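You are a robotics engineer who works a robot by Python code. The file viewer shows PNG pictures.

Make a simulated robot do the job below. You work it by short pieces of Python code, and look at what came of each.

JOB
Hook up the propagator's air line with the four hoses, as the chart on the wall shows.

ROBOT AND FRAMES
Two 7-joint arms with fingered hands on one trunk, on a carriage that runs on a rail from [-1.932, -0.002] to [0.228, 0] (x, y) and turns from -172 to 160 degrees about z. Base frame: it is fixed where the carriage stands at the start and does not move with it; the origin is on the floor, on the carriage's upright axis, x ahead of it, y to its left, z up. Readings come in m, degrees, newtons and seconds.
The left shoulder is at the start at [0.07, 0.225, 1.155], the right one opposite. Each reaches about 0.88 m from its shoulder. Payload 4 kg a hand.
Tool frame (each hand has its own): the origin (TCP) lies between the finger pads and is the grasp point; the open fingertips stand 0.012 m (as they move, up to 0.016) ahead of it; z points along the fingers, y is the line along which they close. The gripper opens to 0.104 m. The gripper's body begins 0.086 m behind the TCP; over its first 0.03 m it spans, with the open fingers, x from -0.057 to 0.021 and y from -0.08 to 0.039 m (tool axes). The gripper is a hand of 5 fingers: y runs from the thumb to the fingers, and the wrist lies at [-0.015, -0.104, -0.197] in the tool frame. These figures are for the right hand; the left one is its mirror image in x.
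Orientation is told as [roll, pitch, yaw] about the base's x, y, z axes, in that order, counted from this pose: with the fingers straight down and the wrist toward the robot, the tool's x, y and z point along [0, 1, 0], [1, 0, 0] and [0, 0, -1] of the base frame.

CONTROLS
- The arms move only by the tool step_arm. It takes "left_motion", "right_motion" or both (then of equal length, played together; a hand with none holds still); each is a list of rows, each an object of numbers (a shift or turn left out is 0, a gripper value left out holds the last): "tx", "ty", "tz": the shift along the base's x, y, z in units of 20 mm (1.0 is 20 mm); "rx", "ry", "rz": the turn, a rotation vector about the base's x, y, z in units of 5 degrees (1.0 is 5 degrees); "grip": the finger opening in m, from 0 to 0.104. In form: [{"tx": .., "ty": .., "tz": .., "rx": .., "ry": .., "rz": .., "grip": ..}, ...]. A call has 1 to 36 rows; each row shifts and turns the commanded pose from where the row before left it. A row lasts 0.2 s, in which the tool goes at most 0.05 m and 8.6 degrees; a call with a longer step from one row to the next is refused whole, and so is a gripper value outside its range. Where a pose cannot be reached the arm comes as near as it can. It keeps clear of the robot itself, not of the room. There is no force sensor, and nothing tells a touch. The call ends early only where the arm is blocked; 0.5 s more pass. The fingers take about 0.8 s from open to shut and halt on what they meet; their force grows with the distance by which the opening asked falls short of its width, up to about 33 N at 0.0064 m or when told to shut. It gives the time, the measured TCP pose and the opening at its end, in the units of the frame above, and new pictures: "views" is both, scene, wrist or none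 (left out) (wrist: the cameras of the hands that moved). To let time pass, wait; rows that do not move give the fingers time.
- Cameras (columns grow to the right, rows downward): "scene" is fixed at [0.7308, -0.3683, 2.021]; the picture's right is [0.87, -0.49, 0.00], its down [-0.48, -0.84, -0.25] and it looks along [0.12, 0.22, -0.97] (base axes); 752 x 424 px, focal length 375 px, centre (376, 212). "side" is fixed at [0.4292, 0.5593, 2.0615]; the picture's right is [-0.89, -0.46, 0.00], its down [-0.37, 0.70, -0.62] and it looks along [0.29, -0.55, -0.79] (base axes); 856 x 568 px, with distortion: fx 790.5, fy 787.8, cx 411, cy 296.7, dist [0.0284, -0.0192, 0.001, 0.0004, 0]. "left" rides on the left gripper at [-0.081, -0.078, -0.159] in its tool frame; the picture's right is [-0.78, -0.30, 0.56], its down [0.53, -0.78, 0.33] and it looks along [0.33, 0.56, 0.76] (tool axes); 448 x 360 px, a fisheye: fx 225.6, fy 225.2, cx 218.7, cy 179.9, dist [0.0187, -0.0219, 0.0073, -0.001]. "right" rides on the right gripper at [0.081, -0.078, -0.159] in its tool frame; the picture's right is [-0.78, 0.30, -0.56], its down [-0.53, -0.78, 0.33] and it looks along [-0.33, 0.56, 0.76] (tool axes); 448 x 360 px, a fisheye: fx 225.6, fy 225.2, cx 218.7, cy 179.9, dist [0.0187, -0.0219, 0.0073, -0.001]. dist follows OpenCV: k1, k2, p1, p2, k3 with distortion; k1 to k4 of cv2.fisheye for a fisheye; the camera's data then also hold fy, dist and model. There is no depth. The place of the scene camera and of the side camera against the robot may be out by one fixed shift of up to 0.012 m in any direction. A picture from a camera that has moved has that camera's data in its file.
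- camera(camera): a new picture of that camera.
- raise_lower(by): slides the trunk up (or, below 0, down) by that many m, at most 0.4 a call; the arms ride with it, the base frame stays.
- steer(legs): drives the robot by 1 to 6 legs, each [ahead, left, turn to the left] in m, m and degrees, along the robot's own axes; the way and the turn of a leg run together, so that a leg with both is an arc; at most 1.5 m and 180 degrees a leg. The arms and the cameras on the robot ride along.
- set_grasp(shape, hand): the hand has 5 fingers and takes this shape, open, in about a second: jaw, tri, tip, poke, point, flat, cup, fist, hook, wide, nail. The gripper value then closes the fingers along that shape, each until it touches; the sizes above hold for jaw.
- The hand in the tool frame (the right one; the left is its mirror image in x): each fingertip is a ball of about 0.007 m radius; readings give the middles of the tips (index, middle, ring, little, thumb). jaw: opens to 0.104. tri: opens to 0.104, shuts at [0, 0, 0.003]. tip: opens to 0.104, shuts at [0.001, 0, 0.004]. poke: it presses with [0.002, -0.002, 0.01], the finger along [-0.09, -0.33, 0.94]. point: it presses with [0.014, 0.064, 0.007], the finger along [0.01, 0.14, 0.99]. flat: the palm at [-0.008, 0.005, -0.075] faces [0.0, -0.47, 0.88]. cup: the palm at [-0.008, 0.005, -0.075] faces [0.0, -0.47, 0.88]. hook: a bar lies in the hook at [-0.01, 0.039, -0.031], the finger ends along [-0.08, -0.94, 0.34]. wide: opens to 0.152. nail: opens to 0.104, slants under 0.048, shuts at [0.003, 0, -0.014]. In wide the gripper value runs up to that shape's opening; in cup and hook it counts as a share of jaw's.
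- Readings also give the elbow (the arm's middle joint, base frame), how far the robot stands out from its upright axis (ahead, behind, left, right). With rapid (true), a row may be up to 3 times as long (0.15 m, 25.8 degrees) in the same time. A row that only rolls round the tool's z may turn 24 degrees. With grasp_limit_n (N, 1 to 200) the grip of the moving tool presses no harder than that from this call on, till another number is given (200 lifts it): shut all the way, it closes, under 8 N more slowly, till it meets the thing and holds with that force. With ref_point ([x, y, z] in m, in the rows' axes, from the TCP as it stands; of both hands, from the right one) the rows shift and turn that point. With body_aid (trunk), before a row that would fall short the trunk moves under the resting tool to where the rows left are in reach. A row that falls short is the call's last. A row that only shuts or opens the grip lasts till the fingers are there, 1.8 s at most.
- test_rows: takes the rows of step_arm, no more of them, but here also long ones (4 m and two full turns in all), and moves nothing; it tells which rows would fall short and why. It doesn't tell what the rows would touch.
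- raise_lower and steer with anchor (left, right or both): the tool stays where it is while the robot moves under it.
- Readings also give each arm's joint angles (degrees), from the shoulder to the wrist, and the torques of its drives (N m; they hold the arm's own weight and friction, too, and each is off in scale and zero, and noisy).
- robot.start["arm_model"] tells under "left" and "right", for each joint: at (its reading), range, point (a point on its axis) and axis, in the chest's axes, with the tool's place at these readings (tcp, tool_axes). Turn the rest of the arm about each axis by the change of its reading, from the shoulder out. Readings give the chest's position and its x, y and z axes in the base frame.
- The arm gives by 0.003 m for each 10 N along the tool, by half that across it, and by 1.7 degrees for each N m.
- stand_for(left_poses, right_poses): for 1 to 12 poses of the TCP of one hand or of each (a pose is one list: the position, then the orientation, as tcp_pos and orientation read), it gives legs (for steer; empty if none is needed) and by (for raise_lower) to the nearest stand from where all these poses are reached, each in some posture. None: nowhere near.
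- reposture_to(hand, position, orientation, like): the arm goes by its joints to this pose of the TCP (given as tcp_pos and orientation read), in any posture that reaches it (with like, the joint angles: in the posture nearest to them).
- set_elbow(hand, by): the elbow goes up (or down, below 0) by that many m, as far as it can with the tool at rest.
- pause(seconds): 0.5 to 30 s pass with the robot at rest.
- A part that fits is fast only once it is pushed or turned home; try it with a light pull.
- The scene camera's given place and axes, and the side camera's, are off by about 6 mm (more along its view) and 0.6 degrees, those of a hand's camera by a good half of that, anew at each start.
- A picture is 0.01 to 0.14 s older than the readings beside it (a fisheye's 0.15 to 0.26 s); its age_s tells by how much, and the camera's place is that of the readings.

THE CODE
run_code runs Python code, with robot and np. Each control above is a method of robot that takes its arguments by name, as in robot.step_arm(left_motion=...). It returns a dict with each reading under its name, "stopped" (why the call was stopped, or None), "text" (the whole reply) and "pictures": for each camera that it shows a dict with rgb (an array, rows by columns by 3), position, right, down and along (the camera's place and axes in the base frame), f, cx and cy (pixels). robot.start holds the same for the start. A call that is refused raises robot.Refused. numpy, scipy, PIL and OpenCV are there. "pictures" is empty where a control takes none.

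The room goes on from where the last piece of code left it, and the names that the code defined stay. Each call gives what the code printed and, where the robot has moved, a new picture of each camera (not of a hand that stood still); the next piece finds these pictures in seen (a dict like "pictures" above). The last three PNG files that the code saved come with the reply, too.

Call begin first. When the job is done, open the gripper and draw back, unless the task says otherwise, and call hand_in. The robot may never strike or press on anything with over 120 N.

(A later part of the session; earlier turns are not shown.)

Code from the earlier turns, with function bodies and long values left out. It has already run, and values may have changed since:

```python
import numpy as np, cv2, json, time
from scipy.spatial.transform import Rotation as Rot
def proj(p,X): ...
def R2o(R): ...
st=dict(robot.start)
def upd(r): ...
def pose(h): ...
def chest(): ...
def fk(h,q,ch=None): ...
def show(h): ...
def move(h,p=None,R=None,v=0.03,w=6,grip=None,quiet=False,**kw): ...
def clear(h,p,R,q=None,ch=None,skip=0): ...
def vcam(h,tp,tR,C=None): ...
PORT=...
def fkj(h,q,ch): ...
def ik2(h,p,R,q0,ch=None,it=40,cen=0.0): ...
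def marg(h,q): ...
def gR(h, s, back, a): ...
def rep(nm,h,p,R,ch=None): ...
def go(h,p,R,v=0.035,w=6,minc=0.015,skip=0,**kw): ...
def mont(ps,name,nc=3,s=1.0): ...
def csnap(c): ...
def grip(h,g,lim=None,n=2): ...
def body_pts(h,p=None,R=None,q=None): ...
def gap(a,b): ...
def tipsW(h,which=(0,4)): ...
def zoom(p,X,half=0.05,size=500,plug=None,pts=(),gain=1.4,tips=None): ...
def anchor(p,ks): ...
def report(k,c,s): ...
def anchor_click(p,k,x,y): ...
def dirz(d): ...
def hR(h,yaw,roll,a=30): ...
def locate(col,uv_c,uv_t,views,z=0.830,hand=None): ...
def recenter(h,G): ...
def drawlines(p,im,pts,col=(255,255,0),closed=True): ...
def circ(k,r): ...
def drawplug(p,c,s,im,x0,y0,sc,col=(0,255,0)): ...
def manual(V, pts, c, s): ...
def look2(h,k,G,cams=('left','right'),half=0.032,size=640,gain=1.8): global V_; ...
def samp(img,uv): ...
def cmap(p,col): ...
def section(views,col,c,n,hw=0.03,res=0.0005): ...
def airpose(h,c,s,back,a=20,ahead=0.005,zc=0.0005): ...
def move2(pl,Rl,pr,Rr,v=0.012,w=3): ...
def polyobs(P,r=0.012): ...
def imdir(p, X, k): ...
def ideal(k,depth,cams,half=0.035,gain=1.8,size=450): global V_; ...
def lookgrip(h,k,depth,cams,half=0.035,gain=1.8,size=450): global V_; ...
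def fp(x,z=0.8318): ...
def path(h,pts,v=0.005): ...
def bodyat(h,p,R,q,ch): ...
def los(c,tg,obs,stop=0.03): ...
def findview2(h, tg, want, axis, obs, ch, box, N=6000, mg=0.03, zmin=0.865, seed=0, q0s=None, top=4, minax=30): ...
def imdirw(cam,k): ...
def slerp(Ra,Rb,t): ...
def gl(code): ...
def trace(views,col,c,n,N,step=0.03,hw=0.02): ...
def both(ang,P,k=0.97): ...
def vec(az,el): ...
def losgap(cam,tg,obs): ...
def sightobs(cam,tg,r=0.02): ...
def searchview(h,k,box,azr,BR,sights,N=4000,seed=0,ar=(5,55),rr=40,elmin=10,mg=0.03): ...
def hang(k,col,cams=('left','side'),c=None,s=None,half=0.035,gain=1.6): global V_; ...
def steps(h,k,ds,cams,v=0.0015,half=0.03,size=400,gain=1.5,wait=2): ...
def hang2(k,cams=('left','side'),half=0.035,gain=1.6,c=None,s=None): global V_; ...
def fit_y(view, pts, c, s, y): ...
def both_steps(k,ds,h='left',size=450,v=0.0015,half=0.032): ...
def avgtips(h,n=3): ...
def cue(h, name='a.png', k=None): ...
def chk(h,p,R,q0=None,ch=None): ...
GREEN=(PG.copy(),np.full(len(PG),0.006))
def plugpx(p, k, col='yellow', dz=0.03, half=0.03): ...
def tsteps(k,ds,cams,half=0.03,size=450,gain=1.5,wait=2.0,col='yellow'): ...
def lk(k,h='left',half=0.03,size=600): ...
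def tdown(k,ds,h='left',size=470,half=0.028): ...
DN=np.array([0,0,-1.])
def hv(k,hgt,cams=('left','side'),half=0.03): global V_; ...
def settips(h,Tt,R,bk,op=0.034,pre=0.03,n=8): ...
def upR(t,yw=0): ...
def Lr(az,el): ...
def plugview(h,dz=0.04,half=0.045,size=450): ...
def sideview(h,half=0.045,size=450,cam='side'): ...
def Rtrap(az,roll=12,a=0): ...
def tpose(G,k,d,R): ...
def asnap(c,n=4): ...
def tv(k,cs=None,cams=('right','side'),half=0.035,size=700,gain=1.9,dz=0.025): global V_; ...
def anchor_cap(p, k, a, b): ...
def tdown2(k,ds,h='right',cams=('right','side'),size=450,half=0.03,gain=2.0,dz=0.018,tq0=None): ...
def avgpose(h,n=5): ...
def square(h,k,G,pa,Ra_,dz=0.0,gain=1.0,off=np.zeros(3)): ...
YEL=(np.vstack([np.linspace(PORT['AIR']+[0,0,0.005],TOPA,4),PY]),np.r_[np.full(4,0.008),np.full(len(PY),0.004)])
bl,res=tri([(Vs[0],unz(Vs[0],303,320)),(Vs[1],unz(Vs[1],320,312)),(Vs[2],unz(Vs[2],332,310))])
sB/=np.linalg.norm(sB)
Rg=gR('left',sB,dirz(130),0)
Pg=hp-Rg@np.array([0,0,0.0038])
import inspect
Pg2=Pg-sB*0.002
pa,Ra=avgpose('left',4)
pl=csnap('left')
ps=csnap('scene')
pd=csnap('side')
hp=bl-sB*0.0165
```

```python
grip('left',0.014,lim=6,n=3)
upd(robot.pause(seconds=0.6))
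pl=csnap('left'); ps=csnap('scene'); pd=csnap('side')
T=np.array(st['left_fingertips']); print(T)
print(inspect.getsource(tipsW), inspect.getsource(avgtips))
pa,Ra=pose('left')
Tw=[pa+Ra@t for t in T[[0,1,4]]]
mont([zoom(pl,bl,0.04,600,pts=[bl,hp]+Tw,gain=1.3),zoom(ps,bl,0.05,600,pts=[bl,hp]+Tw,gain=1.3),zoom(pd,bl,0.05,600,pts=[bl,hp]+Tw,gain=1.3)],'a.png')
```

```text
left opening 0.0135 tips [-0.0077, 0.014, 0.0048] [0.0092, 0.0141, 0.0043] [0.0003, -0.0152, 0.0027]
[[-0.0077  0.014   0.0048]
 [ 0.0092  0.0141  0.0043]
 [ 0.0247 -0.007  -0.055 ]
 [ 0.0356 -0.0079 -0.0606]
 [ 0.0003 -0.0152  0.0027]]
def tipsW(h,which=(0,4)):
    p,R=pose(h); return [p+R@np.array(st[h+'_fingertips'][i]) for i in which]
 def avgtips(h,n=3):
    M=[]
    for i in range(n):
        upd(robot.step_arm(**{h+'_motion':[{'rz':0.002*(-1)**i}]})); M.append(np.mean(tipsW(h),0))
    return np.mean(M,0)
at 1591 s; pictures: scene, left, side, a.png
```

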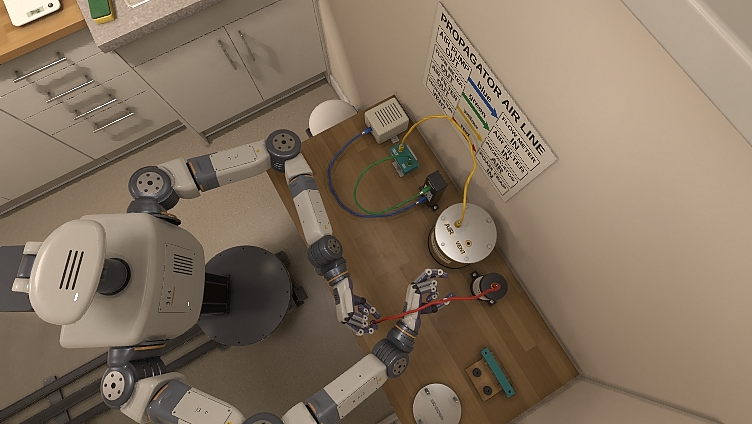

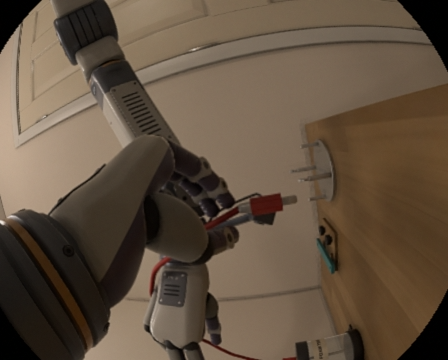

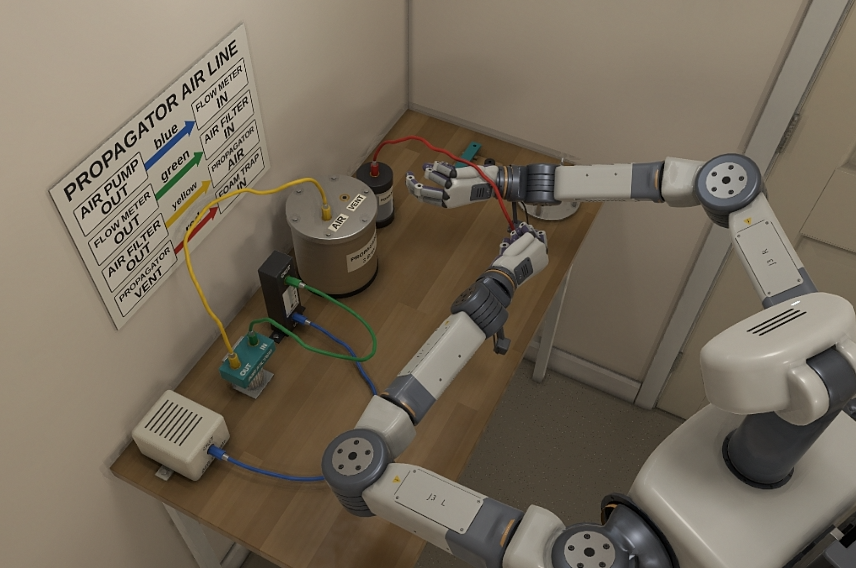

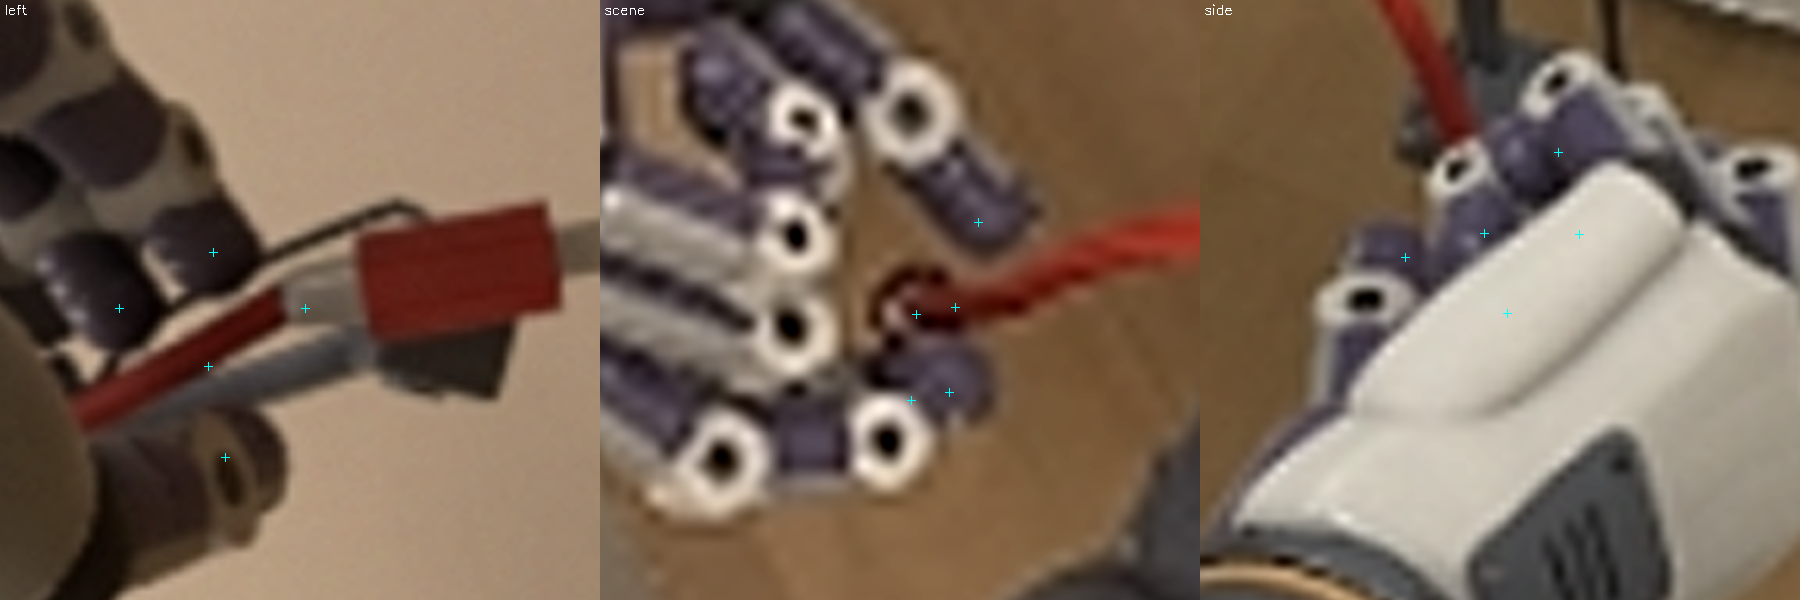

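```python
grip('left',0.0,lim=6,n=5)
grip('left',0.0,lim=12,n=3)
upd(robot.pause(seconds=1.5))
pl=csnap('left'); ps=csnap('scene'); pd=csnap('side')
T=np.array(st['left_fingertips']); print(T)
pa,Ra=pose('left')
Tw=[pa+Ra@t for t in T[[0,1,4]]]
mont([zoom(pl,bl,0.05,600,pts=Tw,gain=1.3),zoom(ps,bl,0.05,600,pts=Tw,gain=1.3),zoom(pd,bl,0.05,600,pts=Tw,gain=1.3)],'a.png')
```

```text
left opening 0.0 tips [-0.0101, 0.0053, 0.0043] [0.0085, 0.0063, 0.0049] [-0.0005, -0.0122, 0.0051]
left opening 0.0 tips [-0.0093, 0.0059, 0.0053] [0.0085, 0.0063, 0.0049] [0.0003, -0.0111, 0.0042]
[[-0.0093  0.0059  0.0053]
 [ 0.0085  0.0063  0.0049]
 [ 0.0244 -0.0045 -0.0652]
 [ 0.0373 -0.005  -0.07  ]
 [ 0.0003 -0.0111  0.0042]]
at 1596 s; pictures: scene, left, side, a.png
```

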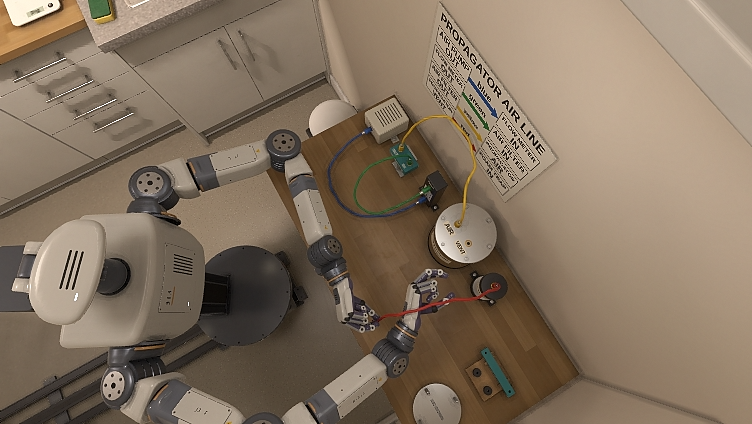

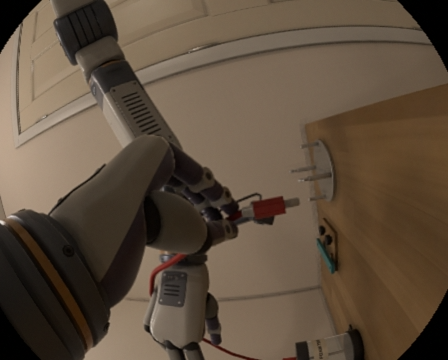

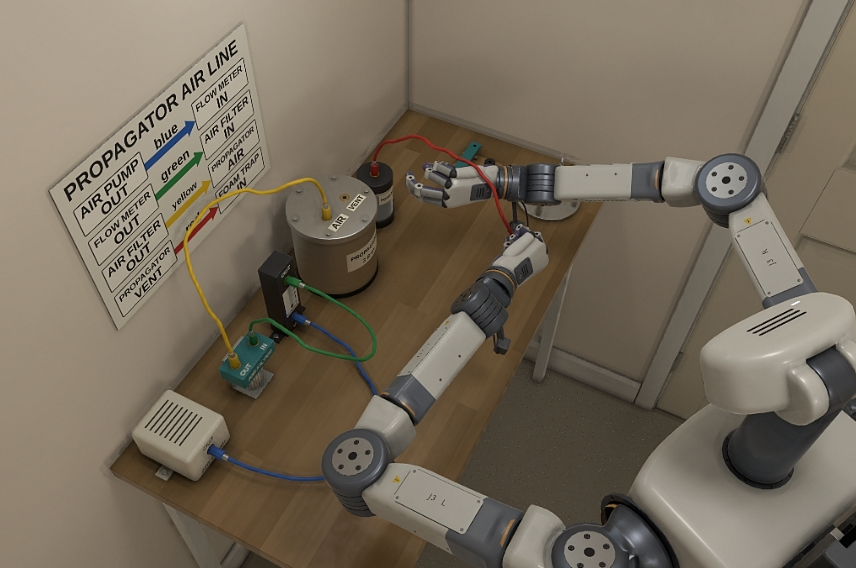

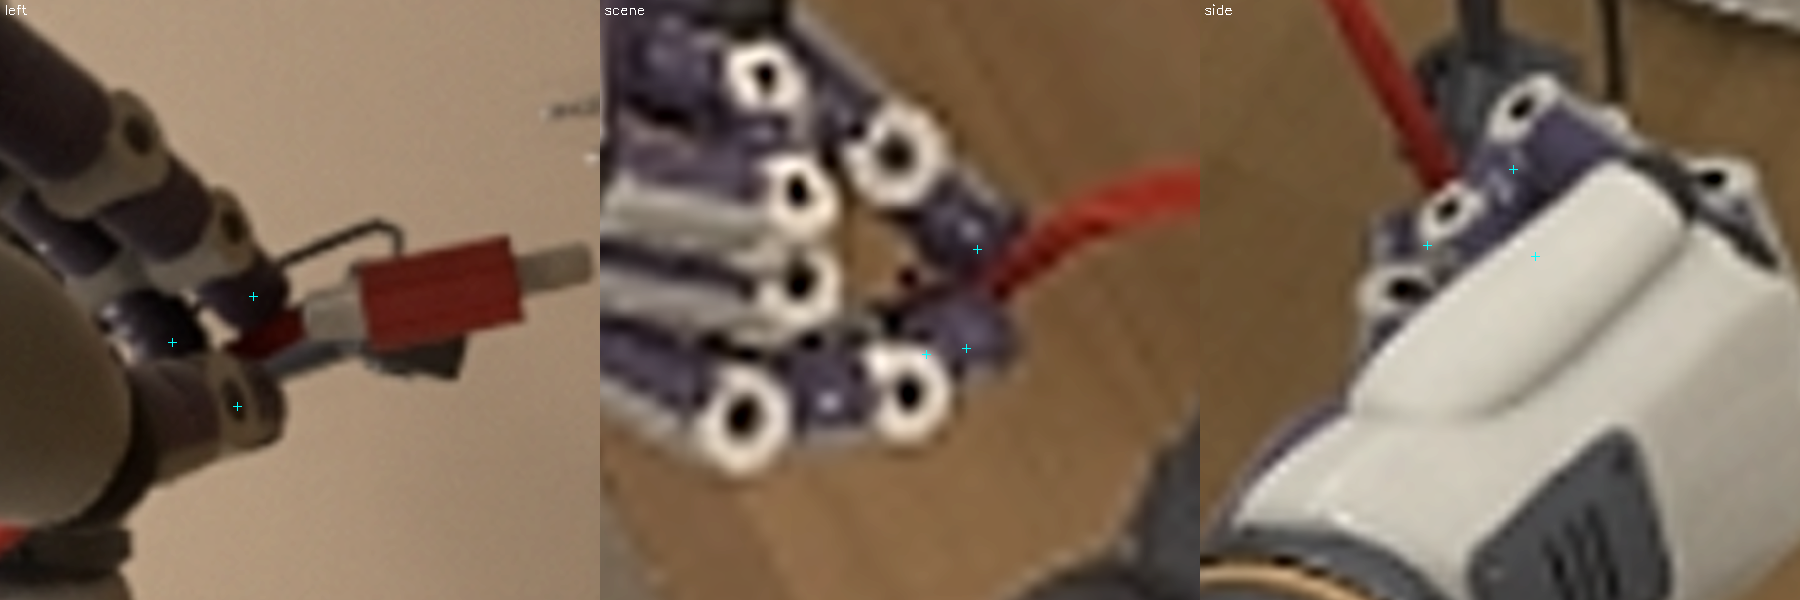

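```python
pL,RL=pose('left'); pR,RR=pose('right')
trapTop=PORT['trap']+[0,0,0.036]
for d in ([0.01,0.02,0.04],[0.03,0.04,0.08],[0.05,0.05,0.12],[0.07,0.06,0.15]):
    chk('left',pL+d,RL); print('  dist to trap',np.linalg.norm(pL+d-trapTop))
for d in ([0,0,-0.03],[-0.02,-0.05,-0.03],[-0.04,-0.1,-0.02],[-0.06,-0.15,0.0]):
    chk('right',pR+d,RR)
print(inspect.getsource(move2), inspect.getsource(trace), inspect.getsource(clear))
```

```text
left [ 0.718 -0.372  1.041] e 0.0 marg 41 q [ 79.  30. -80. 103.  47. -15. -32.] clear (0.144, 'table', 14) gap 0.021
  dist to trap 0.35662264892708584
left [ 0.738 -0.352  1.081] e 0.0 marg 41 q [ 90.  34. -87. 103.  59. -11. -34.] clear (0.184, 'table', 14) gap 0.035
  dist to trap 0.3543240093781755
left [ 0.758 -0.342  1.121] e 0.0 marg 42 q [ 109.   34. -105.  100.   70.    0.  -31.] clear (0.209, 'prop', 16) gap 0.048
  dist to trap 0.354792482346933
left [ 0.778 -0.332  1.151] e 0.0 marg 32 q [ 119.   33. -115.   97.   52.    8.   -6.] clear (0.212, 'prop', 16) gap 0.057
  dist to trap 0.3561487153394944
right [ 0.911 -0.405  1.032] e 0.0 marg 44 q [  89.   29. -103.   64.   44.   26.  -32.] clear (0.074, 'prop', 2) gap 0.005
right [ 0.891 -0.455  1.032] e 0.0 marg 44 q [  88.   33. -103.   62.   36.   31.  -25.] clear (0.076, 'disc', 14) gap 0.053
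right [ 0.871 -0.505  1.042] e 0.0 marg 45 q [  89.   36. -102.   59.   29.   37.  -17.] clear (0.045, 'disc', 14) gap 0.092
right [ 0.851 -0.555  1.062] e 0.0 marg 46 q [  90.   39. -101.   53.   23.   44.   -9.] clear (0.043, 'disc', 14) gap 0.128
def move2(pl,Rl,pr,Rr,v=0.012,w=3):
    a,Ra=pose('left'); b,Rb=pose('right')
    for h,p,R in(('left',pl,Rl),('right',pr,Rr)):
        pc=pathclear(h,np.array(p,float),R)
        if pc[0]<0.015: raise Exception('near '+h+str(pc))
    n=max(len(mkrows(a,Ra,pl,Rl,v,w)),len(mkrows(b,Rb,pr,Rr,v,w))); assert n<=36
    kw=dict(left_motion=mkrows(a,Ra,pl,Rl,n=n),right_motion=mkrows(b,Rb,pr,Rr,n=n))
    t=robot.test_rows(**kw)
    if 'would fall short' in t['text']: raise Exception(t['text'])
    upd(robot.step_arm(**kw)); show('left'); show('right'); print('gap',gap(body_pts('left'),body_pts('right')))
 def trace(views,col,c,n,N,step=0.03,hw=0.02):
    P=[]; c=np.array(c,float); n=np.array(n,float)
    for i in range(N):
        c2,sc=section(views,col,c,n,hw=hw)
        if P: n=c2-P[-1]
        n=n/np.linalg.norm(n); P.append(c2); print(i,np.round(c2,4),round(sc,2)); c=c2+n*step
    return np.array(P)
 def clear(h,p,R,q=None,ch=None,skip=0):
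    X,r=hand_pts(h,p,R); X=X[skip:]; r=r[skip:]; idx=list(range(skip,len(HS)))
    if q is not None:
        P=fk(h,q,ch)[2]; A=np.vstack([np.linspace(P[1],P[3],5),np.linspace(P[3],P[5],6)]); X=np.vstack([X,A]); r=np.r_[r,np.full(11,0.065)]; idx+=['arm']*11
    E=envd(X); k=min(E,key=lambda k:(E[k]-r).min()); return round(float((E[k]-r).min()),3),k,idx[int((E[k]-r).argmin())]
at 1596 s; pictures: none, as the robot has not moved
```

```python
tqL=np.array(st['left_joint torques'])
move('left',pL+[0.012,0.03,0.04],RL,v=0.012)
move('left',pL+[0.055,0.05,0.12],RL,v=0.015)
upd(robot.pause(seconds=1.0))
print(gap(body_pts('left'),body_pts('right')))
```

```text
left [ 0.7203 -0.3622  1.0423] [70.3, -14.4, -139.8] open 0.0 q [81.0, 31.2, -82.5, 103.6, 45.2, -13.7, -28.4] elb [0.7268, 0.1722, 1.0679] chest [0.224, -0.0002, 1.1145]
   err mm [ 0.6 -0.4  1.4] deg [0. 0. 0.]
left [ 0.7621 -0.3414  1.1176] [70.3, -14.4, -139.8] open 0.0 q [109.7, 33.8, -106.7, 99.3, 65.4, 1.8, -26.7] elb [0.7159, 0.1932, 1.206] chest [0.2241, -0.0003, 1.1145]
   err mm [-0.6  0.4 -3.3] deg [0. 0. 0.]
0.04568247726592151
at 1602 s; pictures: scene, left, side
```

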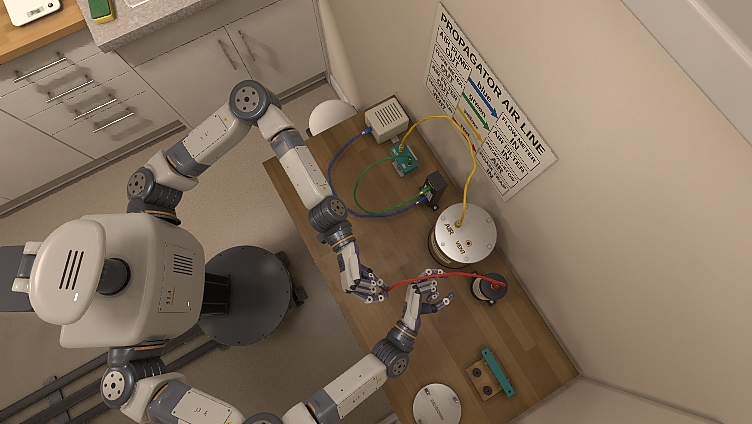

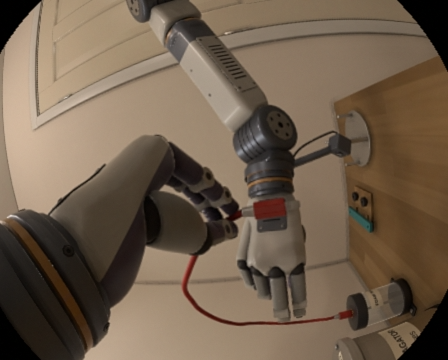

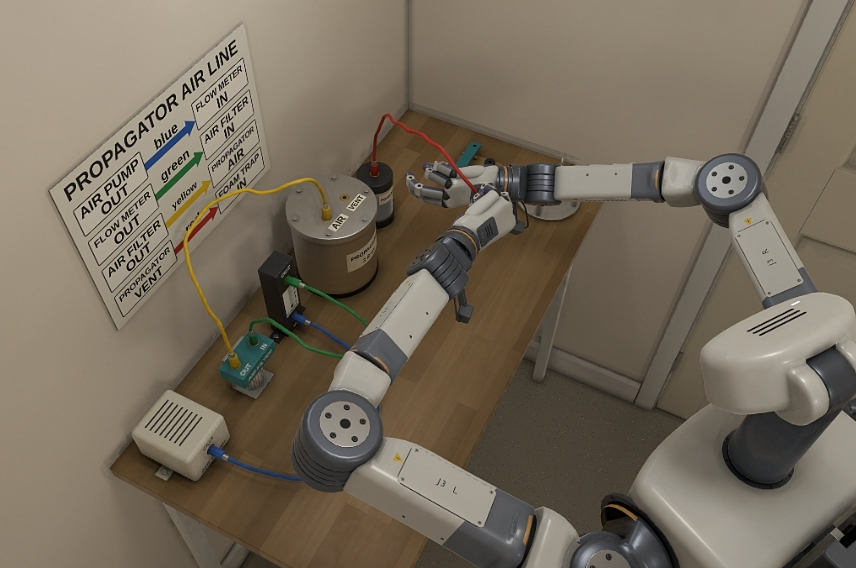

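```python
go('right',pR+[-0.02,-0.06,0.0],RR,v=0.02)
go('right',pR+[-0.06,-0.15,0.015],RR,v=0.025)
VENT=PORT['VENT']
print(type(YEL), len(YEL), np.round(YEL[0][:12],3) if isinstance(YEL,tuple) else YEL[:5])
for az in (160,172,185,200):
  for a in (10,15,20):
    R=gR('left',DN,dirz(az),a); 
    p=VENT+[0,0,0.0635-0.013]
    q,e=ik2('left',p,R,[80,12,-65,53,29,-33,-39],cen=0.3)
    B=body_pts('left',p,R,q)
    print(az,a,'e',round(e,4),'marg',round(marg('left',q)),np.round(q),'gapY',round(gap(B,YEL),3),'gapG',round(gap(B,GREEN),3),clear('left',p,R,q,skip=2),'cam',np.round(vcam('left',p,R)['position'],3))
```

```text
right [ 0.8918 -0.4654  1.0625] [-88.7, -9.1, 81.3] open 0.0371 q [101.1, 29.5, -124.2, 60.8, 57.8, 38.9, -30.5] elb [0.3787, -0.5078, 1.1651] chest [0.2229, 0.0001, 1.1159]
   err mm [ 0.5 -0.5  0.7] deg [0. 0. 0.]
right [ 0.85   -0.5545  1.0763] [-88.7, -9.1, 81.3] open 0.0371 q [101.2, 36.1, -123.9, 53.4, 45.0, 48.2, -17.3] elb [0.345, -0.5254, 1.1574] chest [0.2241, 0.0016, 1.1132]
   err mm [-1.3  0.4 -0.5] deg [0. 0. 0.]
<class 'tuple'> 2 [[ 1.039 -0.281  1.005]
 [ 1.039 -0.281  1.015]
 [ 1.039 -0.281  1.026]
 [ 1.039 -0.281  1.036]
 [ 1.04  -0.281  1.046]
 [ 1.041 -0.276  1.07 ]
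 [ 1.044 -0.268  1.094]
 [ 1.052 -0.249  1.113]
 [ 1.063 -0.226  1.122]
 [ 1.077 -0.201  1.117]
 [ 1.096 -0.182  1.121]]
160 10 e 0.0 marg 41 [ 83.  18. -77.  52.  62. -13. -68.] gapY 0.003 gapG 0.033 (0.036, 'prop', 15) cam [ 0.905 -0.208  1.   ]
160 15 e 0.0 marg 39 [ 83.  16. -73.  50.  71. -19. -77.] gapY 0.004 gapG 0.043 (0.041, 'prop', 15) cam [ 0.901 -0.207  1.015]
160 20 e 0.0 marg 37 [ 84.  14. -69.  47.  75. -26. -81.] gapY 0.005 gapG 0.055 (0.043, 'prop', 2) cam [ 0.899 -0.206  1.03 ]
172 10 e 0.0 marg 35 [ 78.  12. -65.  54.  20. -26. -38.] gapY 0.012 gapG 0.048 (0.036, 'prop', 15) cam [ 0.88  -0.238  1.   ]
172 15 e 0.0 marg 35 [ 80.  12. -65.  53.  30. -29. -43.] gapY 0.012 gapG 0.059 (0.041, 'prop', 15) cam [ 0.876 -0.238  1.015]
172 20 e 0.0 marg 34 [ 82.  11. -66.  50.  40. -31. -48.] gapY 0.013 gapG 0.07 (0.043, 'prop', 2) cam [ 0.874 -0.237  1.03 ]
185 10 e 0.0 marg 29 [ 78.   6. -65.  50.   2. -39. -21.] gapY 0.021 gapG 0.068 (0.036, 'prop', 15) cam [ 0.861 -0.276  1.   ]
185 15 e 0.0 marg 29 [ 80.   6. -64.  49.  10. -40. -25.] gapY 0.022 gapG 0.077 (0.041, 'prop', 15) cam [ 0.857 -0.276  1.015]
185 20 e 0.0 marg 28 [ 82.   5. -64.  46.  18. -41. -28.] gapY 0.023 gapG 0.086 (0.043, 'prop', 2) cam [ 0.855 -0.277  1.03 ]
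200 10 e 0.0 marg 17 [ 82.  -6. -66.  34.  -9. -48. -10.] gapY 0.03 gapG 0.109 (0.036, 'prop', 15) cam [ 0.85  -0.324  1.   ]
200 15 e 0.0 marg 17 [ 83.  -6. -66.  33.  -2. -48. -12.] gapY 0.03 gapG 0.117 (0.041, 'prop', 15) cam [ 0.847 -0.325  1.015]
200 20 e 0.0 marg 17 [ 85.  -6. -65.  30.   5. -48. -15.] gapY 0.03 gapG 0.125 (0.043, 'prop', 2) cam [ 0.844 -0.326  1.03 ]
at 1608 s; pictures: scene, right, side
```

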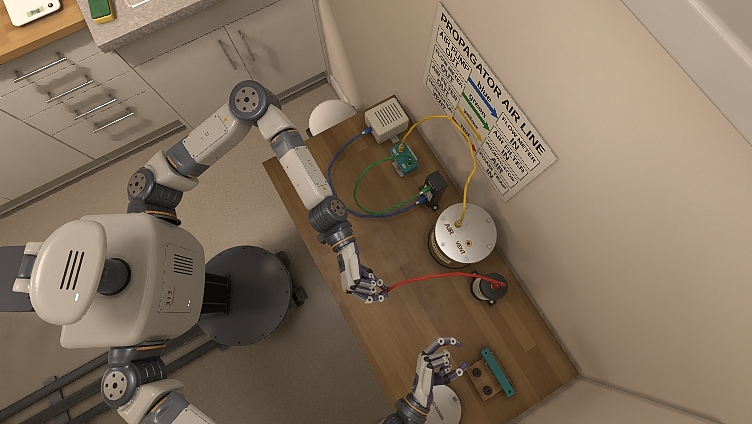

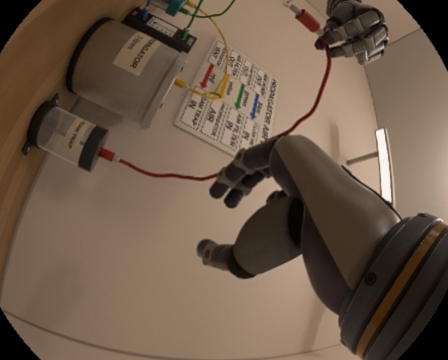

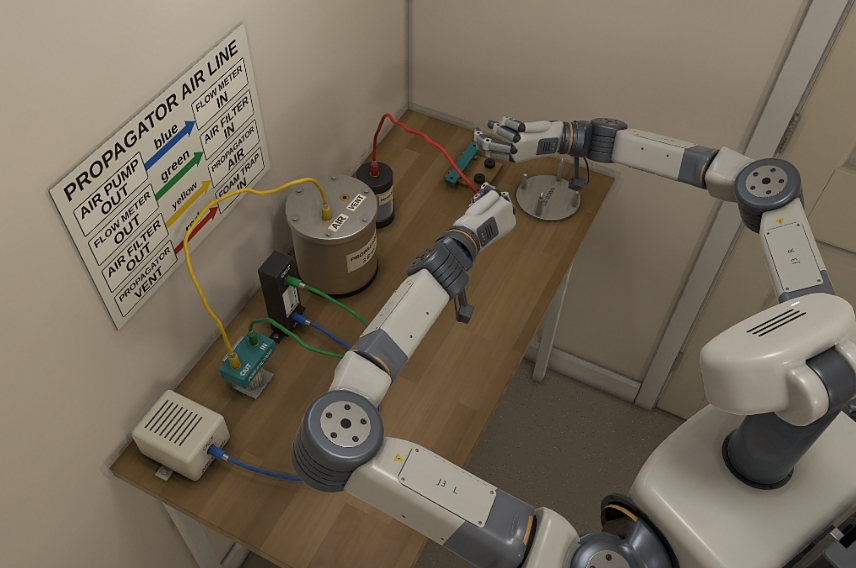

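```python
RV=gR('left',DN,dirz(178),14); PV=VENT+[0,0,0.0635]
qV,e=ik2('left',PV,RV,[80,12,-65,53,29,-33,-39],cen=0.3); BV=body_pts('left',PV,RV,qV)
vc=vcam('left',PV,RV); print(vc['position'], np.degrees(np.arctan2(*(vc['position']-VENT)[[1,0]])), proj(vc,VENT))
RED0=(np.array([PORT['trap']+[0,0,z] for z in np.arange(0,0.25,0.015)]),np.full(17,0.012))
Bo=(np.vstack([BV[0],RED0[0]]),np.r_[BV[1],RED0[1]])
vs=findview2('right',VENT+[0,0,0.015],dirz(150),np.array([0,0,1.]),[BV,RED0],None,[VENT+[-0.22,-0.24,0.03],VENT+[-0.02,-0.06,0.13]],N=6000,mg=0.025,zmin=0.95,top=6,q0s=[st['right_joint angles'],[80,30,-60,60,20,10,0]],minax=50)
```

```text
[ 0.8669 -0.2551  1.0247] 153.20302911259105 [289.4552 185.5102]
Traceback (most recent call last):
  File "code105", line 28, in findview2
    if e<1e-3 and marg(h,q)>10 and q[3]>22 and min(gap(bodyat(h,p,R,q,ch),o) for o in obs)>mg and clear(h,p,R,q,ch)[0]>0.02:
                                               ~~~^^^^^^^^^^^^^^^^^^^^^^^^^^^^^^^^^^^^^^^^
  File "code105", line 28, in <genexpr>
    if e<1e-3 and marg(h,q)>10 and q[3]>22 and min(gap(bodyat(h,p,R,q,ch),o) for o in obs)>mg and clear(h,p,R,q,ch)[0]>0.02:
                                                       ~~~~~~^^^^^^^^^^^^
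  File "code105", line 2, in bodyat
    X,r=hand_pts(h,p,R); P=fkj(h,np.array(q,float),ch)[2]
                           ~~~^^^^^^^^^^^^^^^^^^^^^^^^
  File "code7", line 6, in fkj
    ax,pt,at,tcp,TA,rg=AMx[h]; t,R=ch[0].copy(),ch[1].copy(); P=np.zeros((7,3));A=np.zeros((7,3))
                                   ~~^^^
TypeError: 'NoneType' object is not subscriptable
at 1608 s; pictures: none, as the robot has not moved
```

```python
vs=findview2('right',VENT+[0,0,0.015],dirz(150),np.array([0,0,1.]),[BV,RED0],chest(),[VENT+[-0.22,-0.24,0.03],VENT+[-0.02,-0.06,0.13]],N=6000,mg=0.025,zmin=0.95,top=6,q0s=[st['right_joint angles'],[80,30,-60,60,20,10,0]],minax=50)
for p,R,q in vs:
    c=vcam('right',p,R)['position']-VENT; print(np.round(np.linalg.norm(c),3), np.degrees(np.arctan2(c[1],c[0]))%360, np.degrees(np.arcsin(c[2]/np.linalg.norm(c))), gap(body_pts('right',p,R,q),BV), gap(body_pts('right',p,R,q),RED0))
```

```text
view 0 3.54 [ 0.981 -0.476  0.994] [ 67.  -1. -69.] cam [ 0.849 -0.441  1.126] uv [ 89. 297.] q [ 63.  -9.   3.  44.  -0. -35.  68.]
view 1 3.53 [ 1.008 -0.439  1.182] [-89.  -9.  67.] cam [ 0.839 -0.436  1.094] uv [93. 46.] q [ 100.    7. -103.   30.   21.   20.    3.]
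view 2 3.3 [ 0.975 -0.476  1.002] [ 80.  21. -64.] cam [ 0.835 -0.506  1.128] uv [140. 304.] q [  99.   11. -135.   42.  -28.    0. -100.]
view 3 3.21 [ 0.966 -0.416  1.017] [ 82.   9. -43.] cam [ 0.824 -0.477  1.127] uv [162. 230.] q [  95.   12. -128.   40.   51.   18.  159.]
view 4 3.19 [ 0.951 -0.451  0.983] [ 61.   1. -62.] cam [ 0.831 -0.429  1.128] uv [ 82. 239.] q [ 59.  -3.  -9.  56.  13. -48.  66.]
view 5 3.17 [ 0.949 -0.508  0.986] [ 64.  -6. -66.] cam [ 0.817 -0.467  1.116] uv [ 51. 279.] q [ 59.  -3.  -0.  52.  10. -38.  57.]
185 candidates
0.248 208.15346544700776 30.774761373036384 0.0795699038998242 0.04353507875512673
0.239 205.73670014477378 23.324116804817102 0.03564655136600399 0.03349219774616109
0.29 219.36972432095752 26.24276804087992 0.08124248166412071 0.048814461057024666
0.283 212.74753598755478 26.79986164869669 0.047266015131401426 0.05909789146952012
0.258 203.223983323162 29.865423745495082 0.08386189451750929 0.07215206667480477
0.278 209.83015742309433 24.58141780874294 0.12436257334580604 0.08314720472418104
at 1608 s; pictures: none, as the robot has not moved
```

```python
tt=np.linspace(0,np.pi,24)
mid=(VENT+PORT['trap'])/2
ARCH=(np.array([[mid[0]+(PORT['trap'][0]-mid[0])*np.cos(t), mid[1]+(PORT['trap'][1]-mid[1])*np.cos(t)*1.1, 1.10+0.12*np.sin(t)] for t in tt]),0.015+0.04*np.sin(tt))
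RED1=(np.vstack([RED0[0][:10],ARCH[0]]),np.r_[RED0[1][:10],ARCH[1]])
allv=[]
for sd in (1,2):
    vs=findview2('right',VENT+[0,0,0.015],dirz(150),np.array([0,0,1.]),[BV,RED1],chest(),[VENT+[-0.20,-0.26,0.03],VENT+[-0.04,-0.09,0.14]],N=14000,mg=0.022,zmin=0.9,top=5,q0s=[st['right_joint angles'],[60,-5,0,50,10,-35,60]],minax=50,seed=sd)
    allv+=vs
for i,(p,R,q) in enumerate(allv):
    c=vcam('right',p,R)['position']-VENT; print(i,np.round(np.linalg.norm(c),3), round(np.degrees(np.arctan2(c[1],c[0]))%360), round(np.degrees(np.arcsin(c[2]/np.linalg.norm(c)))), round(gap(body_pts('right',p,R,q),BV),3), round(gap(body_pts('right',p,R,q),RED1),3), clear('right',p,R,q))
```

```text
view 0 5.02 [ 0.918 -0.346  0.938] [ 44.  49. -63.] cam [ 0.909 -0.437  1.105] uv [ 52. 157.] q [  91.    2. -101.   23.  -56.   62. -101.]
view 1 4.72 [ 0.937 -0.364  0.939] [ 50.  45. -67.] cam [ 0.9   -0.446  1.107] uv [ 66. 199.] q [ 73.  -7.  -8.  33.  27. -74.  84.]
view 2 4.24 [ 0.922 -0.379  0.945] [ 60.  39. -43.] cam [ 0.882 -0.468  1.107] uv [ 78. 156.] q [  89.    8.  -99.   25.  -47.   52. -122.]
view 3 4.24 [ 0.914 -0.38   0.953] [ 47.  53. -70.] cam [ 0.888 -0.479  1.114] uv [ 63. 210.] q [ 74.  -5.  -4.  33.  28. -82.  85.]
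view 4 4.18 [ 0.967 -0.441  0.957] [ 55.  30. -90.] cam [ 0.886 -0.451  1.128] uv [106. 320.] q [  94.    5. -108.   38. -102.   44.  -40.]
1053 candidates
view 0 4.4 [ 0.903 -0.294  0.954] [ 82.  52. -23.] cam [ 0.875 -0.437  1.075] uv [94. 81.] q [  86.   12.  -96.   39.  -34.   50. -117.]
view 1 4.33 [ 0.929 -0.419  0.933] [ 37.  48. -91.] cam [ 0.897 -0.493  1.106] uv [ 64. 295.] q [  92.    4. -103.   24.  -69.   59.  -74.]
view 2 4.32 [ 0.946 -0.405  0.943] [ 50.  24. -54.] cam [ 0.888 -0.441  1.121] uv [ 69. 185.] q [ 82.   7. -67.  30.  80. -51.  70.]
view 3 4.24 [ 0.94  -0.429  0.954] [ 46.  31. -70.] cam [ 0.895 -0.467  1.134] uv [ 62. 246.] q [  94.    7. -105.   29.  -72.   49.  -90.]
view 4 4.19 [ 0.898 -0.373  0.957] [ 34.  45. -81.] cam [ 0.888 -0.443  1.133] uv [ 44. 197.] q [ 73.  -6. -11.  41.  22. -90.  91.]
1063 candidates
0 0.191 217 33 0.062 0.084 (0.037, 'prop', 0)
1 0.203 217 32 0.061 0.094 (0.027, 'prop', 1)
2 0.228 219 28 0.083 0.102 (0.043, 'prop', 0)
3 0.233 223 29 0.071 0.103 (0.053, 'prop', 1)
4 0.227 216 34 0.046 0.066 (0.039, 'trap', 0)
5 0.203 211 22 0.027 0.131 (0.036, 'prop', 2)
6 0.232 227 27 0.08 0.099 (0.057, 'prop', 1)
7 0.216 214 34 0.074 0.077 (0.041, 'prop', 1)
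8 0.232 222 35 0.073 0.089 (0.057, 'prop', 1)
9 0.224 215 37 0.065 0.09 (0.064, 'prop', 1)
at 1608 s; pictures: none, as the robot has not moved
```

```python
pO,RO,qO=allv[8]
pR,RR=pose('right')
print(Rot.from_matrix(RO@RR.T).as_rotvec(degrees=True), np.linalg.norm(Rot.from_matrix(RO@RR.T).as_rotvec(degrees=True)))
pM=np.array([0.85,-0.54,1.03])
q=np.array(st['right_joint angles'],float); BLnow=body_pts('left')
for t in np.linspace(0,1,9):
    R=Rot.from_rotvec(Rot.from_matrix(RO@RR.T).as_rotvec()*t).as_matrix()@RR; p=pR+(pM-pR)*t
    q,e=ik2('right',p,R,q,cen=0.3); B=body_pts('right',p,R,q)
    print(round(t,2),round(e,4),round(marg('right',q)),np.round(q),clear('right',p,R,q),round(gap(B,BLnow),3))
for t in np.linspace(0,1,4):
    p=pM+(pO-pM)*t
    q,e=ik2('right',p,RO,q,cen=0.3); B=body_pts('right',p,RO,q)
    print(round(t,2),round(e,4),round(marg('right',q)),np.round(q),clear('right',p,RO,q),round(gap(B,BLnow),3),round(gap(B,BV),3))
```

```text
[-151.9256  -37.5681   67.77  ] 170.54481717437093
0.0 0.0 50 [ 90.  39. -97.  53.  18.  43.  -6.] (0.057, 'disc', 14) 0.152
0.12 0.0 38 [ 86.  34. -87.  40.  -4.  59. -11.] (0.056, 'disc', 14) 0.153
0.25 0.0 19 [ 87.  25. -81.  21. -20.  76. -25.] (0.079, 'disc', 14) 0.154
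0.38 0.0137 20 [ 89.  25. -78.  22. -33.  80. -38.] (0.074, 'rwall', 14) 0.163
0.5 0.0257 25 [ 90.  26. -79.  27. -43.  80. -51.] (0.066, 'rwall', 14) 0.179
0.62 0.0241 25 [ 93.  25. -80.  27. -54.  79. -65.] (0.08, 'rwall', 14) 0.195
0.75 0.0066 0 [ 96.  11. -79.   2. -65.  82. -90.] (0.108, 'disc', 3) 0.16
0.88 0.5878 0 [ 102.  -23.  -85.    2.  -73.  106. -172.] (0.113, 'disc', 8) -0.041
1.0 0.5181 0 [ 104.  -23.  -86.    2.  -78.   97. -172.] (0.115, 'disc', 8) -0.02
0.0 0.5186 0 [ 107.  -23.  -85.    2.  -79.   96. -172.] (0.115, 'disc', 8) -0.0 0.04
0.33 0.5129 0 [ 109.  -23.  -82.    2.  -77.   93. -172.] (0.105, 'disc', 8) 0.021 0.064
0.67 0.5149 0 [ 111.  -23.  -78.    2.  -74.   90. -172.] (0.091, 'trap', 0) 0.036 0.082
1.0 0.5184 0 [ 111.  -23.  -75.    2.  -71.   86. -172.] (0.057, 'prop', 1) 0.036 0.073
at 1608 s; pictures: none, as the robot has not moved
```

```python
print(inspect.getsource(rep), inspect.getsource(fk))
q0_=np.array(st['right_joint angles'],float)
REDnow=(np.array([[1.052,-0.4785,z] for z in (0.98,1.02,1.06,1.1)]+[[1.03,-0.46,1.15],[0.98,-0.43,1.19],[0.92,-0.40,1.21],[0.85,-0.37,1.2],[0.79,-0.35,1.17]]),np.full(9,0.02))
pM=pO+[-0.06,-0.04,0.04]
qM,e=ik2('right',pM,RO,qO,cen=0.3); print(qM,e)
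for t in np.linspace(0,1,11):
    q=q0_+(qM-q0_)*t; p,R=fkj('right',q,chest())[:2]; B=body_pts('right',p,R,q)
    print(round(t,2),np.round(p,3),clear('right',p,R,q),round(gap(B,BLnow),3),round(gap(B,REDnow),3))
```

```text
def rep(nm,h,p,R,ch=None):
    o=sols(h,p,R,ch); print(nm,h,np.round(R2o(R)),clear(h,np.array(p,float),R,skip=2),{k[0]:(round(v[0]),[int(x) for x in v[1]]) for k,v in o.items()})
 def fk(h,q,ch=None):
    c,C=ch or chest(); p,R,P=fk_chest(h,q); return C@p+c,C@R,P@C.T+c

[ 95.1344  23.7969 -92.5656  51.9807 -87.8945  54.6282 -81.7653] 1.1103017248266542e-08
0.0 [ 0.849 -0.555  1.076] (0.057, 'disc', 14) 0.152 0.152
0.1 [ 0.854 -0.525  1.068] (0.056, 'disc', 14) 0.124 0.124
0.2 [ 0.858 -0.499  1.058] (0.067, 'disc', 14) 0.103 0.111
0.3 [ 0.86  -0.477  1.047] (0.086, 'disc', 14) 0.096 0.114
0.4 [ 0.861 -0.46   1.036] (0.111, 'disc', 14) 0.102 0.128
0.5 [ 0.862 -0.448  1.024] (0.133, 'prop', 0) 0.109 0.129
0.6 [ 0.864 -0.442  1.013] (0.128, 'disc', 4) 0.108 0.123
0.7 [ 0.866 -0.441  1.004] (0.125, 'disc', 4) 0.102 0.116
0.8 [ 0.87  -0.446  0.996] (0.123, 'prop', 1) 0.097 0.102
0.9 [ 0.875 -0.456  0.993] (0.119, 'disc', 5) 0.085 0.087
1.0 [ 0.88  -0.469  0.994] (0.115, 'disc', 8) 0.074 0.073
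at 1608 s; pictures: none, as the robot has not moved
```

```python
go('right',pR+[0,0.02,0.02],RR,v=0.02)
r=upd(robot.reposture_to(hand='right',position=[float(x) for x in pM],orientation=[float(x) for x in R2o(RO)],like=[float(x) for x in qM]))
print(r['stopped']); show('right'); show('left')
```

```text
right [ 0.8501 -0.5343  1.0963] [-88.7, -9.1, 81.2] open 0.0371 q [104.1, 37.2, -122.9, 59.2, 45.0, 43.5, -17.9] elb [0.3333, -0.5285, 1.1685] chest [0.224, 0.0015, 1.1132]
   err mm [0.1 0.2 0. ] deg [-0.  -0.  -0.1]
None
right [ 0.8792 -0.4685  0.9936] [45.7, 31.2, -70.1] open 0.0369 q [94.0, 23.8, -91.2, 52.0, -89.1, 54.8, -82.1] elb [0.4098, -0.485, 1.1426] chest [0.2241, 0.0004, 1.1194]
left [ 0.7623 -0.3408  1.1174] [70.3, -14.4, -139.8] open 0.0 q [108.2, 34.1, -105.5, 99.4, 65.2, 1.2, -27.8] elb [0.7182, 0.1947, 1.2046] chest [0.2241, 0.0004, 1.1194]
at 1614 s; pictures: scene, right, side
```

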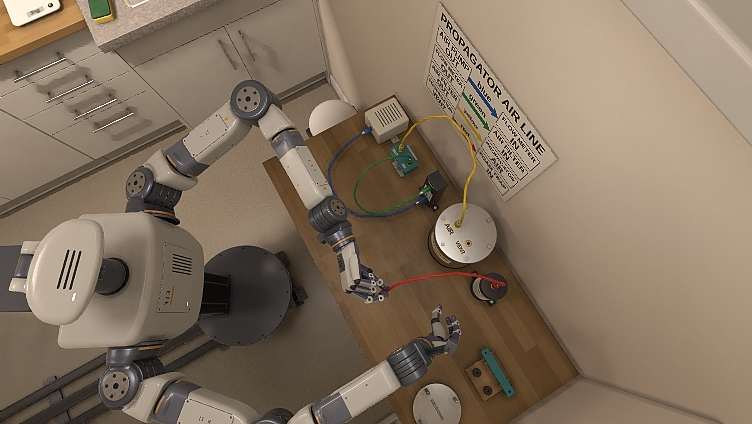

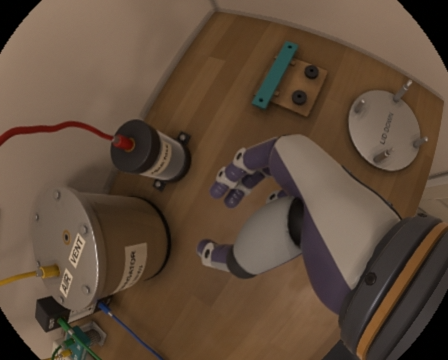

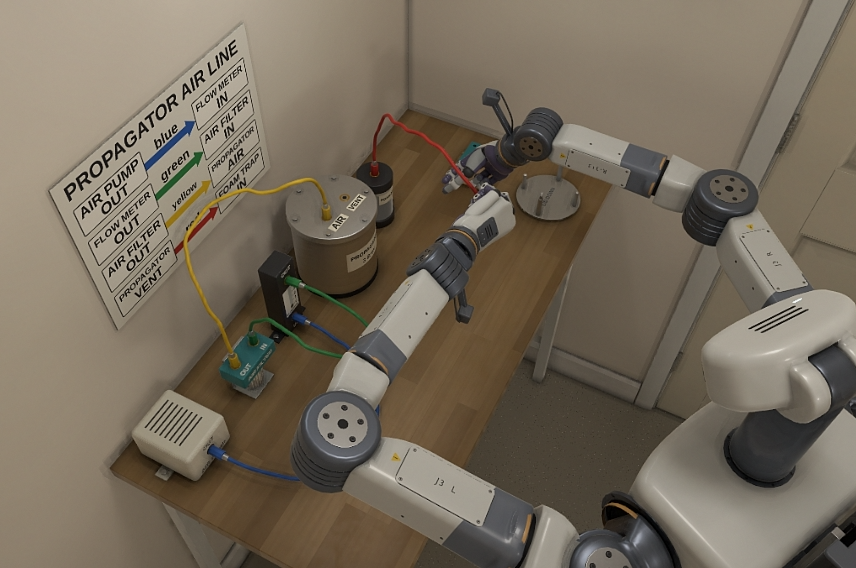

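```python
pL,RL=pose('left'); p1=VENT+[-0.07,0.0,0.11]
q=np.array(st['left_joint angles'],float); BRn=body_pts('right')
for t in np.linspace(0,1,7):
    p=pL+(p1-pL)*t; R=slerp(RL,RV,t); q,e=ik2('left',p,R,q,cen=0.3); B=body_pts('left',p,R,q)
    print(round(t,2),round(e,4),round(marg('left',q)),np.round(q),clear('left',p,R,q),round(gap(B,BRn),3),round(gap(B,GREEN),3),round(gap(B,YEL),3))
go('left',p1,RV,v=0.012,w=3)
upd(robot.pause(seconds=1.5))
```

```text
0.0 0.0 42 [ 108.   34. -105.   99.   62.    1.  -25.] (0.203, 'prop', 16) 0.074 0.152 0.25
0.17 0.0 46 [ 93.  34. -85.  98.  60. -17. -35.] (0.181, 'prop', 1) 0.078 0.143 0.223
0.33 0.0 49 [ 86.  31. -76.  95.  50. -28. -33.] (0.155, 'prop', 1) 0.077 0.132 0.196
0.5 0.0 50 [ 83.  27. -71.  91.  41. -36. -31.] (0.133, 'prop', 1) 0.085 0.121 0.167
0.67 0.0 46 [ 82.  23. -68.  86.  32. -42. -29.] (0.115, 'prop', 1) 0.089 0.114 0.137
0.83 0.0 42 [ 82.  19. -67.  80.  25. -47. -28.] (0.103, 'prop', 1) 0.092 0.106 0.108
1.0 0.0 37 [ 82.  14. -67.  71.  18. -49. -26.] (0.1, 'prop', 1) 0.101 0.103 0.082
left [ 0.9656 -0.3405  1.1103] [75.9, -0.3, -91.9] open 0.0 q [93.3, 16.4, -84.7, 70.6, 23.7, -45.5, -12.4] elb [0.7219, 0.0824, 1.1338] chest [0.2236, 0.0007, 1.1121]
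   err mm [-1.   0.3  0.6] deg [-0.3   0.11  0.1 ]
at 1622 s; pictures: scene, left, side
```

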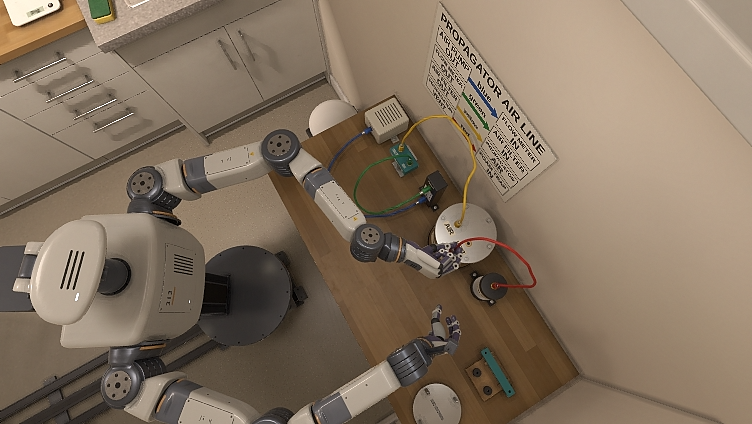

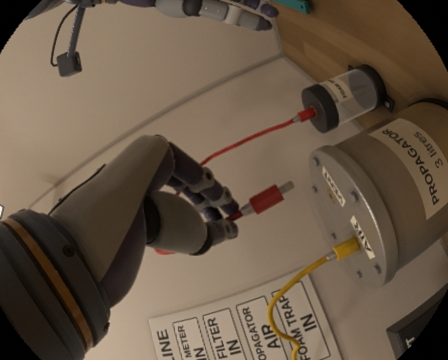

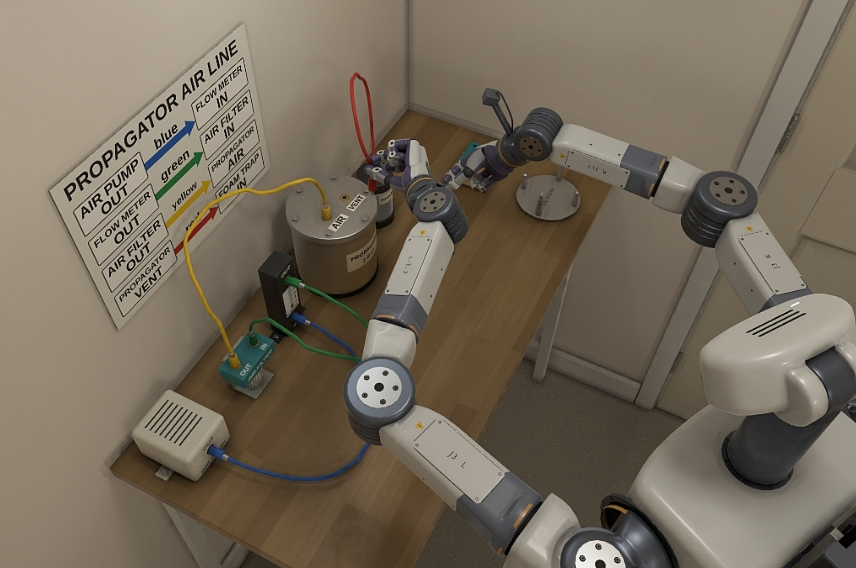

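```python
pO2=pO+[-0.008,0,0.0]
go('right',pO2,RO,v=0.015)
go('left',VENT+[-0.006,0,0.088],RV,v=0.008,w=3)
upd(robot.pause(seconds=3))
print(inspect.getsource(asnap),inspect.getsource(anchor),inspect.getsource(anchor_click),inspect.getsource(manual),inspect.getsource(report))
V_=[csnap('left'),csnap('right')]
mont([zoom(p,VENT+[0,0,0.04],0.06,700,None,[VENT],gain=1.6) for p in V_],'a.png',2)
```

```text
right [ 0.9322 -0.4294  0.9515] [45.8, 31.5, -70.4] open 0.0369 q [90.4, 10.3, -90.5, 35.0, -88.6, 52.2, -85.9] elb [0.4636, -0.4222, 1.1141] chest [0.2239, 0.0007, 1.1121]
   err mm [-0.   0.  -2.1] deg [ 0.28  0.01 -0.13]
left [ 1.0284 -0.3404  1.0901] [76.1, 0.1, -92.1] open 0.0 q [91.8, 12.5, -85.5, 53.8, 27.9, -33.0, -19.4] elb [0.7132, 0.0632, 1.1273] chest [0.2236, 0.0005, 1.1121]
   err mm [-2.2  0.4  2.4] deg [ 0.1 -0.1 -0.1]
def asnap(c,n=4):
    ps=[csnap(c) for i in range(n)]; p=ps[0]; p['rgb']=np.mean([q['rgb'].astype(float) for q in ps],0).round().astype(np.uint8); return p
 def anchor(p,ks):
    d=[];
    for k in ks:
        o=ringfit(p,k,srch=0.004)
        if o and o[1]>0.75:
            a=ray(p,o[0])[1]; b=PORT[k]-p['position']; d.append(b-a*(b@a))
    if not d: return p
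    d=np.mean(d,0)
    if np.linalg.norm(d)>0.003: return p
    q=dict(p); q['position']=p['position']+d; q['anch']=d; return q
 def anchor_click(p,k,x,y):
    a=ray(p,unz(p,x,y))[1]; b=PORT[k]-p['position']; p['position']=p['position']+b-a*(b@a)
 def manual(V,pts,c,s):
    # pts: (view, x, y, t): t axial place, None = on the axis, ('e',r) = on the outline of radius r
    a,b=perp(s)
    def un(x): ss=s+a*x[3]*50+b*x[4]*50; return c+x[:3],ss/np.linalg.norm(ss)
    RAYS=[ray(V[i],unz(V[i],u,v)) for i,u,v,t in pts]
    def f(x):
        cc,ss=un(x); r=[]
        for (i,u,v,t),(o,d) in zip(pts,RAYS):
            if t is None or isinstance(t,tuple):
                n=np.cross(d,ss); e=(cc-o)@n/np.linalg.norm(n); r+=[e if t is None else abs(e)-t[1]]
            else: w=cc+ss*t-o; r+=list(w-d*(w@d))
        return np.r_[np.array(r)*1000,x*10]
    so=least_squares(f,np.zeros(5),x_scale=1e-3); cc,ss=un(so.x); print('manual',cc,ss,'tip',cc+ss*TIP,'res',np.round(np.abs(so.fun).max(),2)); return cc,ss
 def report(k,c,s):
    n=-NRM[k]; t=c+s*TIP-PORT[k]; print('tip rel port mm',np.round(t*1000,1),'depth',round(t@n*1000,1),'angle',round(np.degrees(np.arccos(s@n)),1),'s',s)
at 1634 s; pictures: scene, right, left, side, a.png
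```

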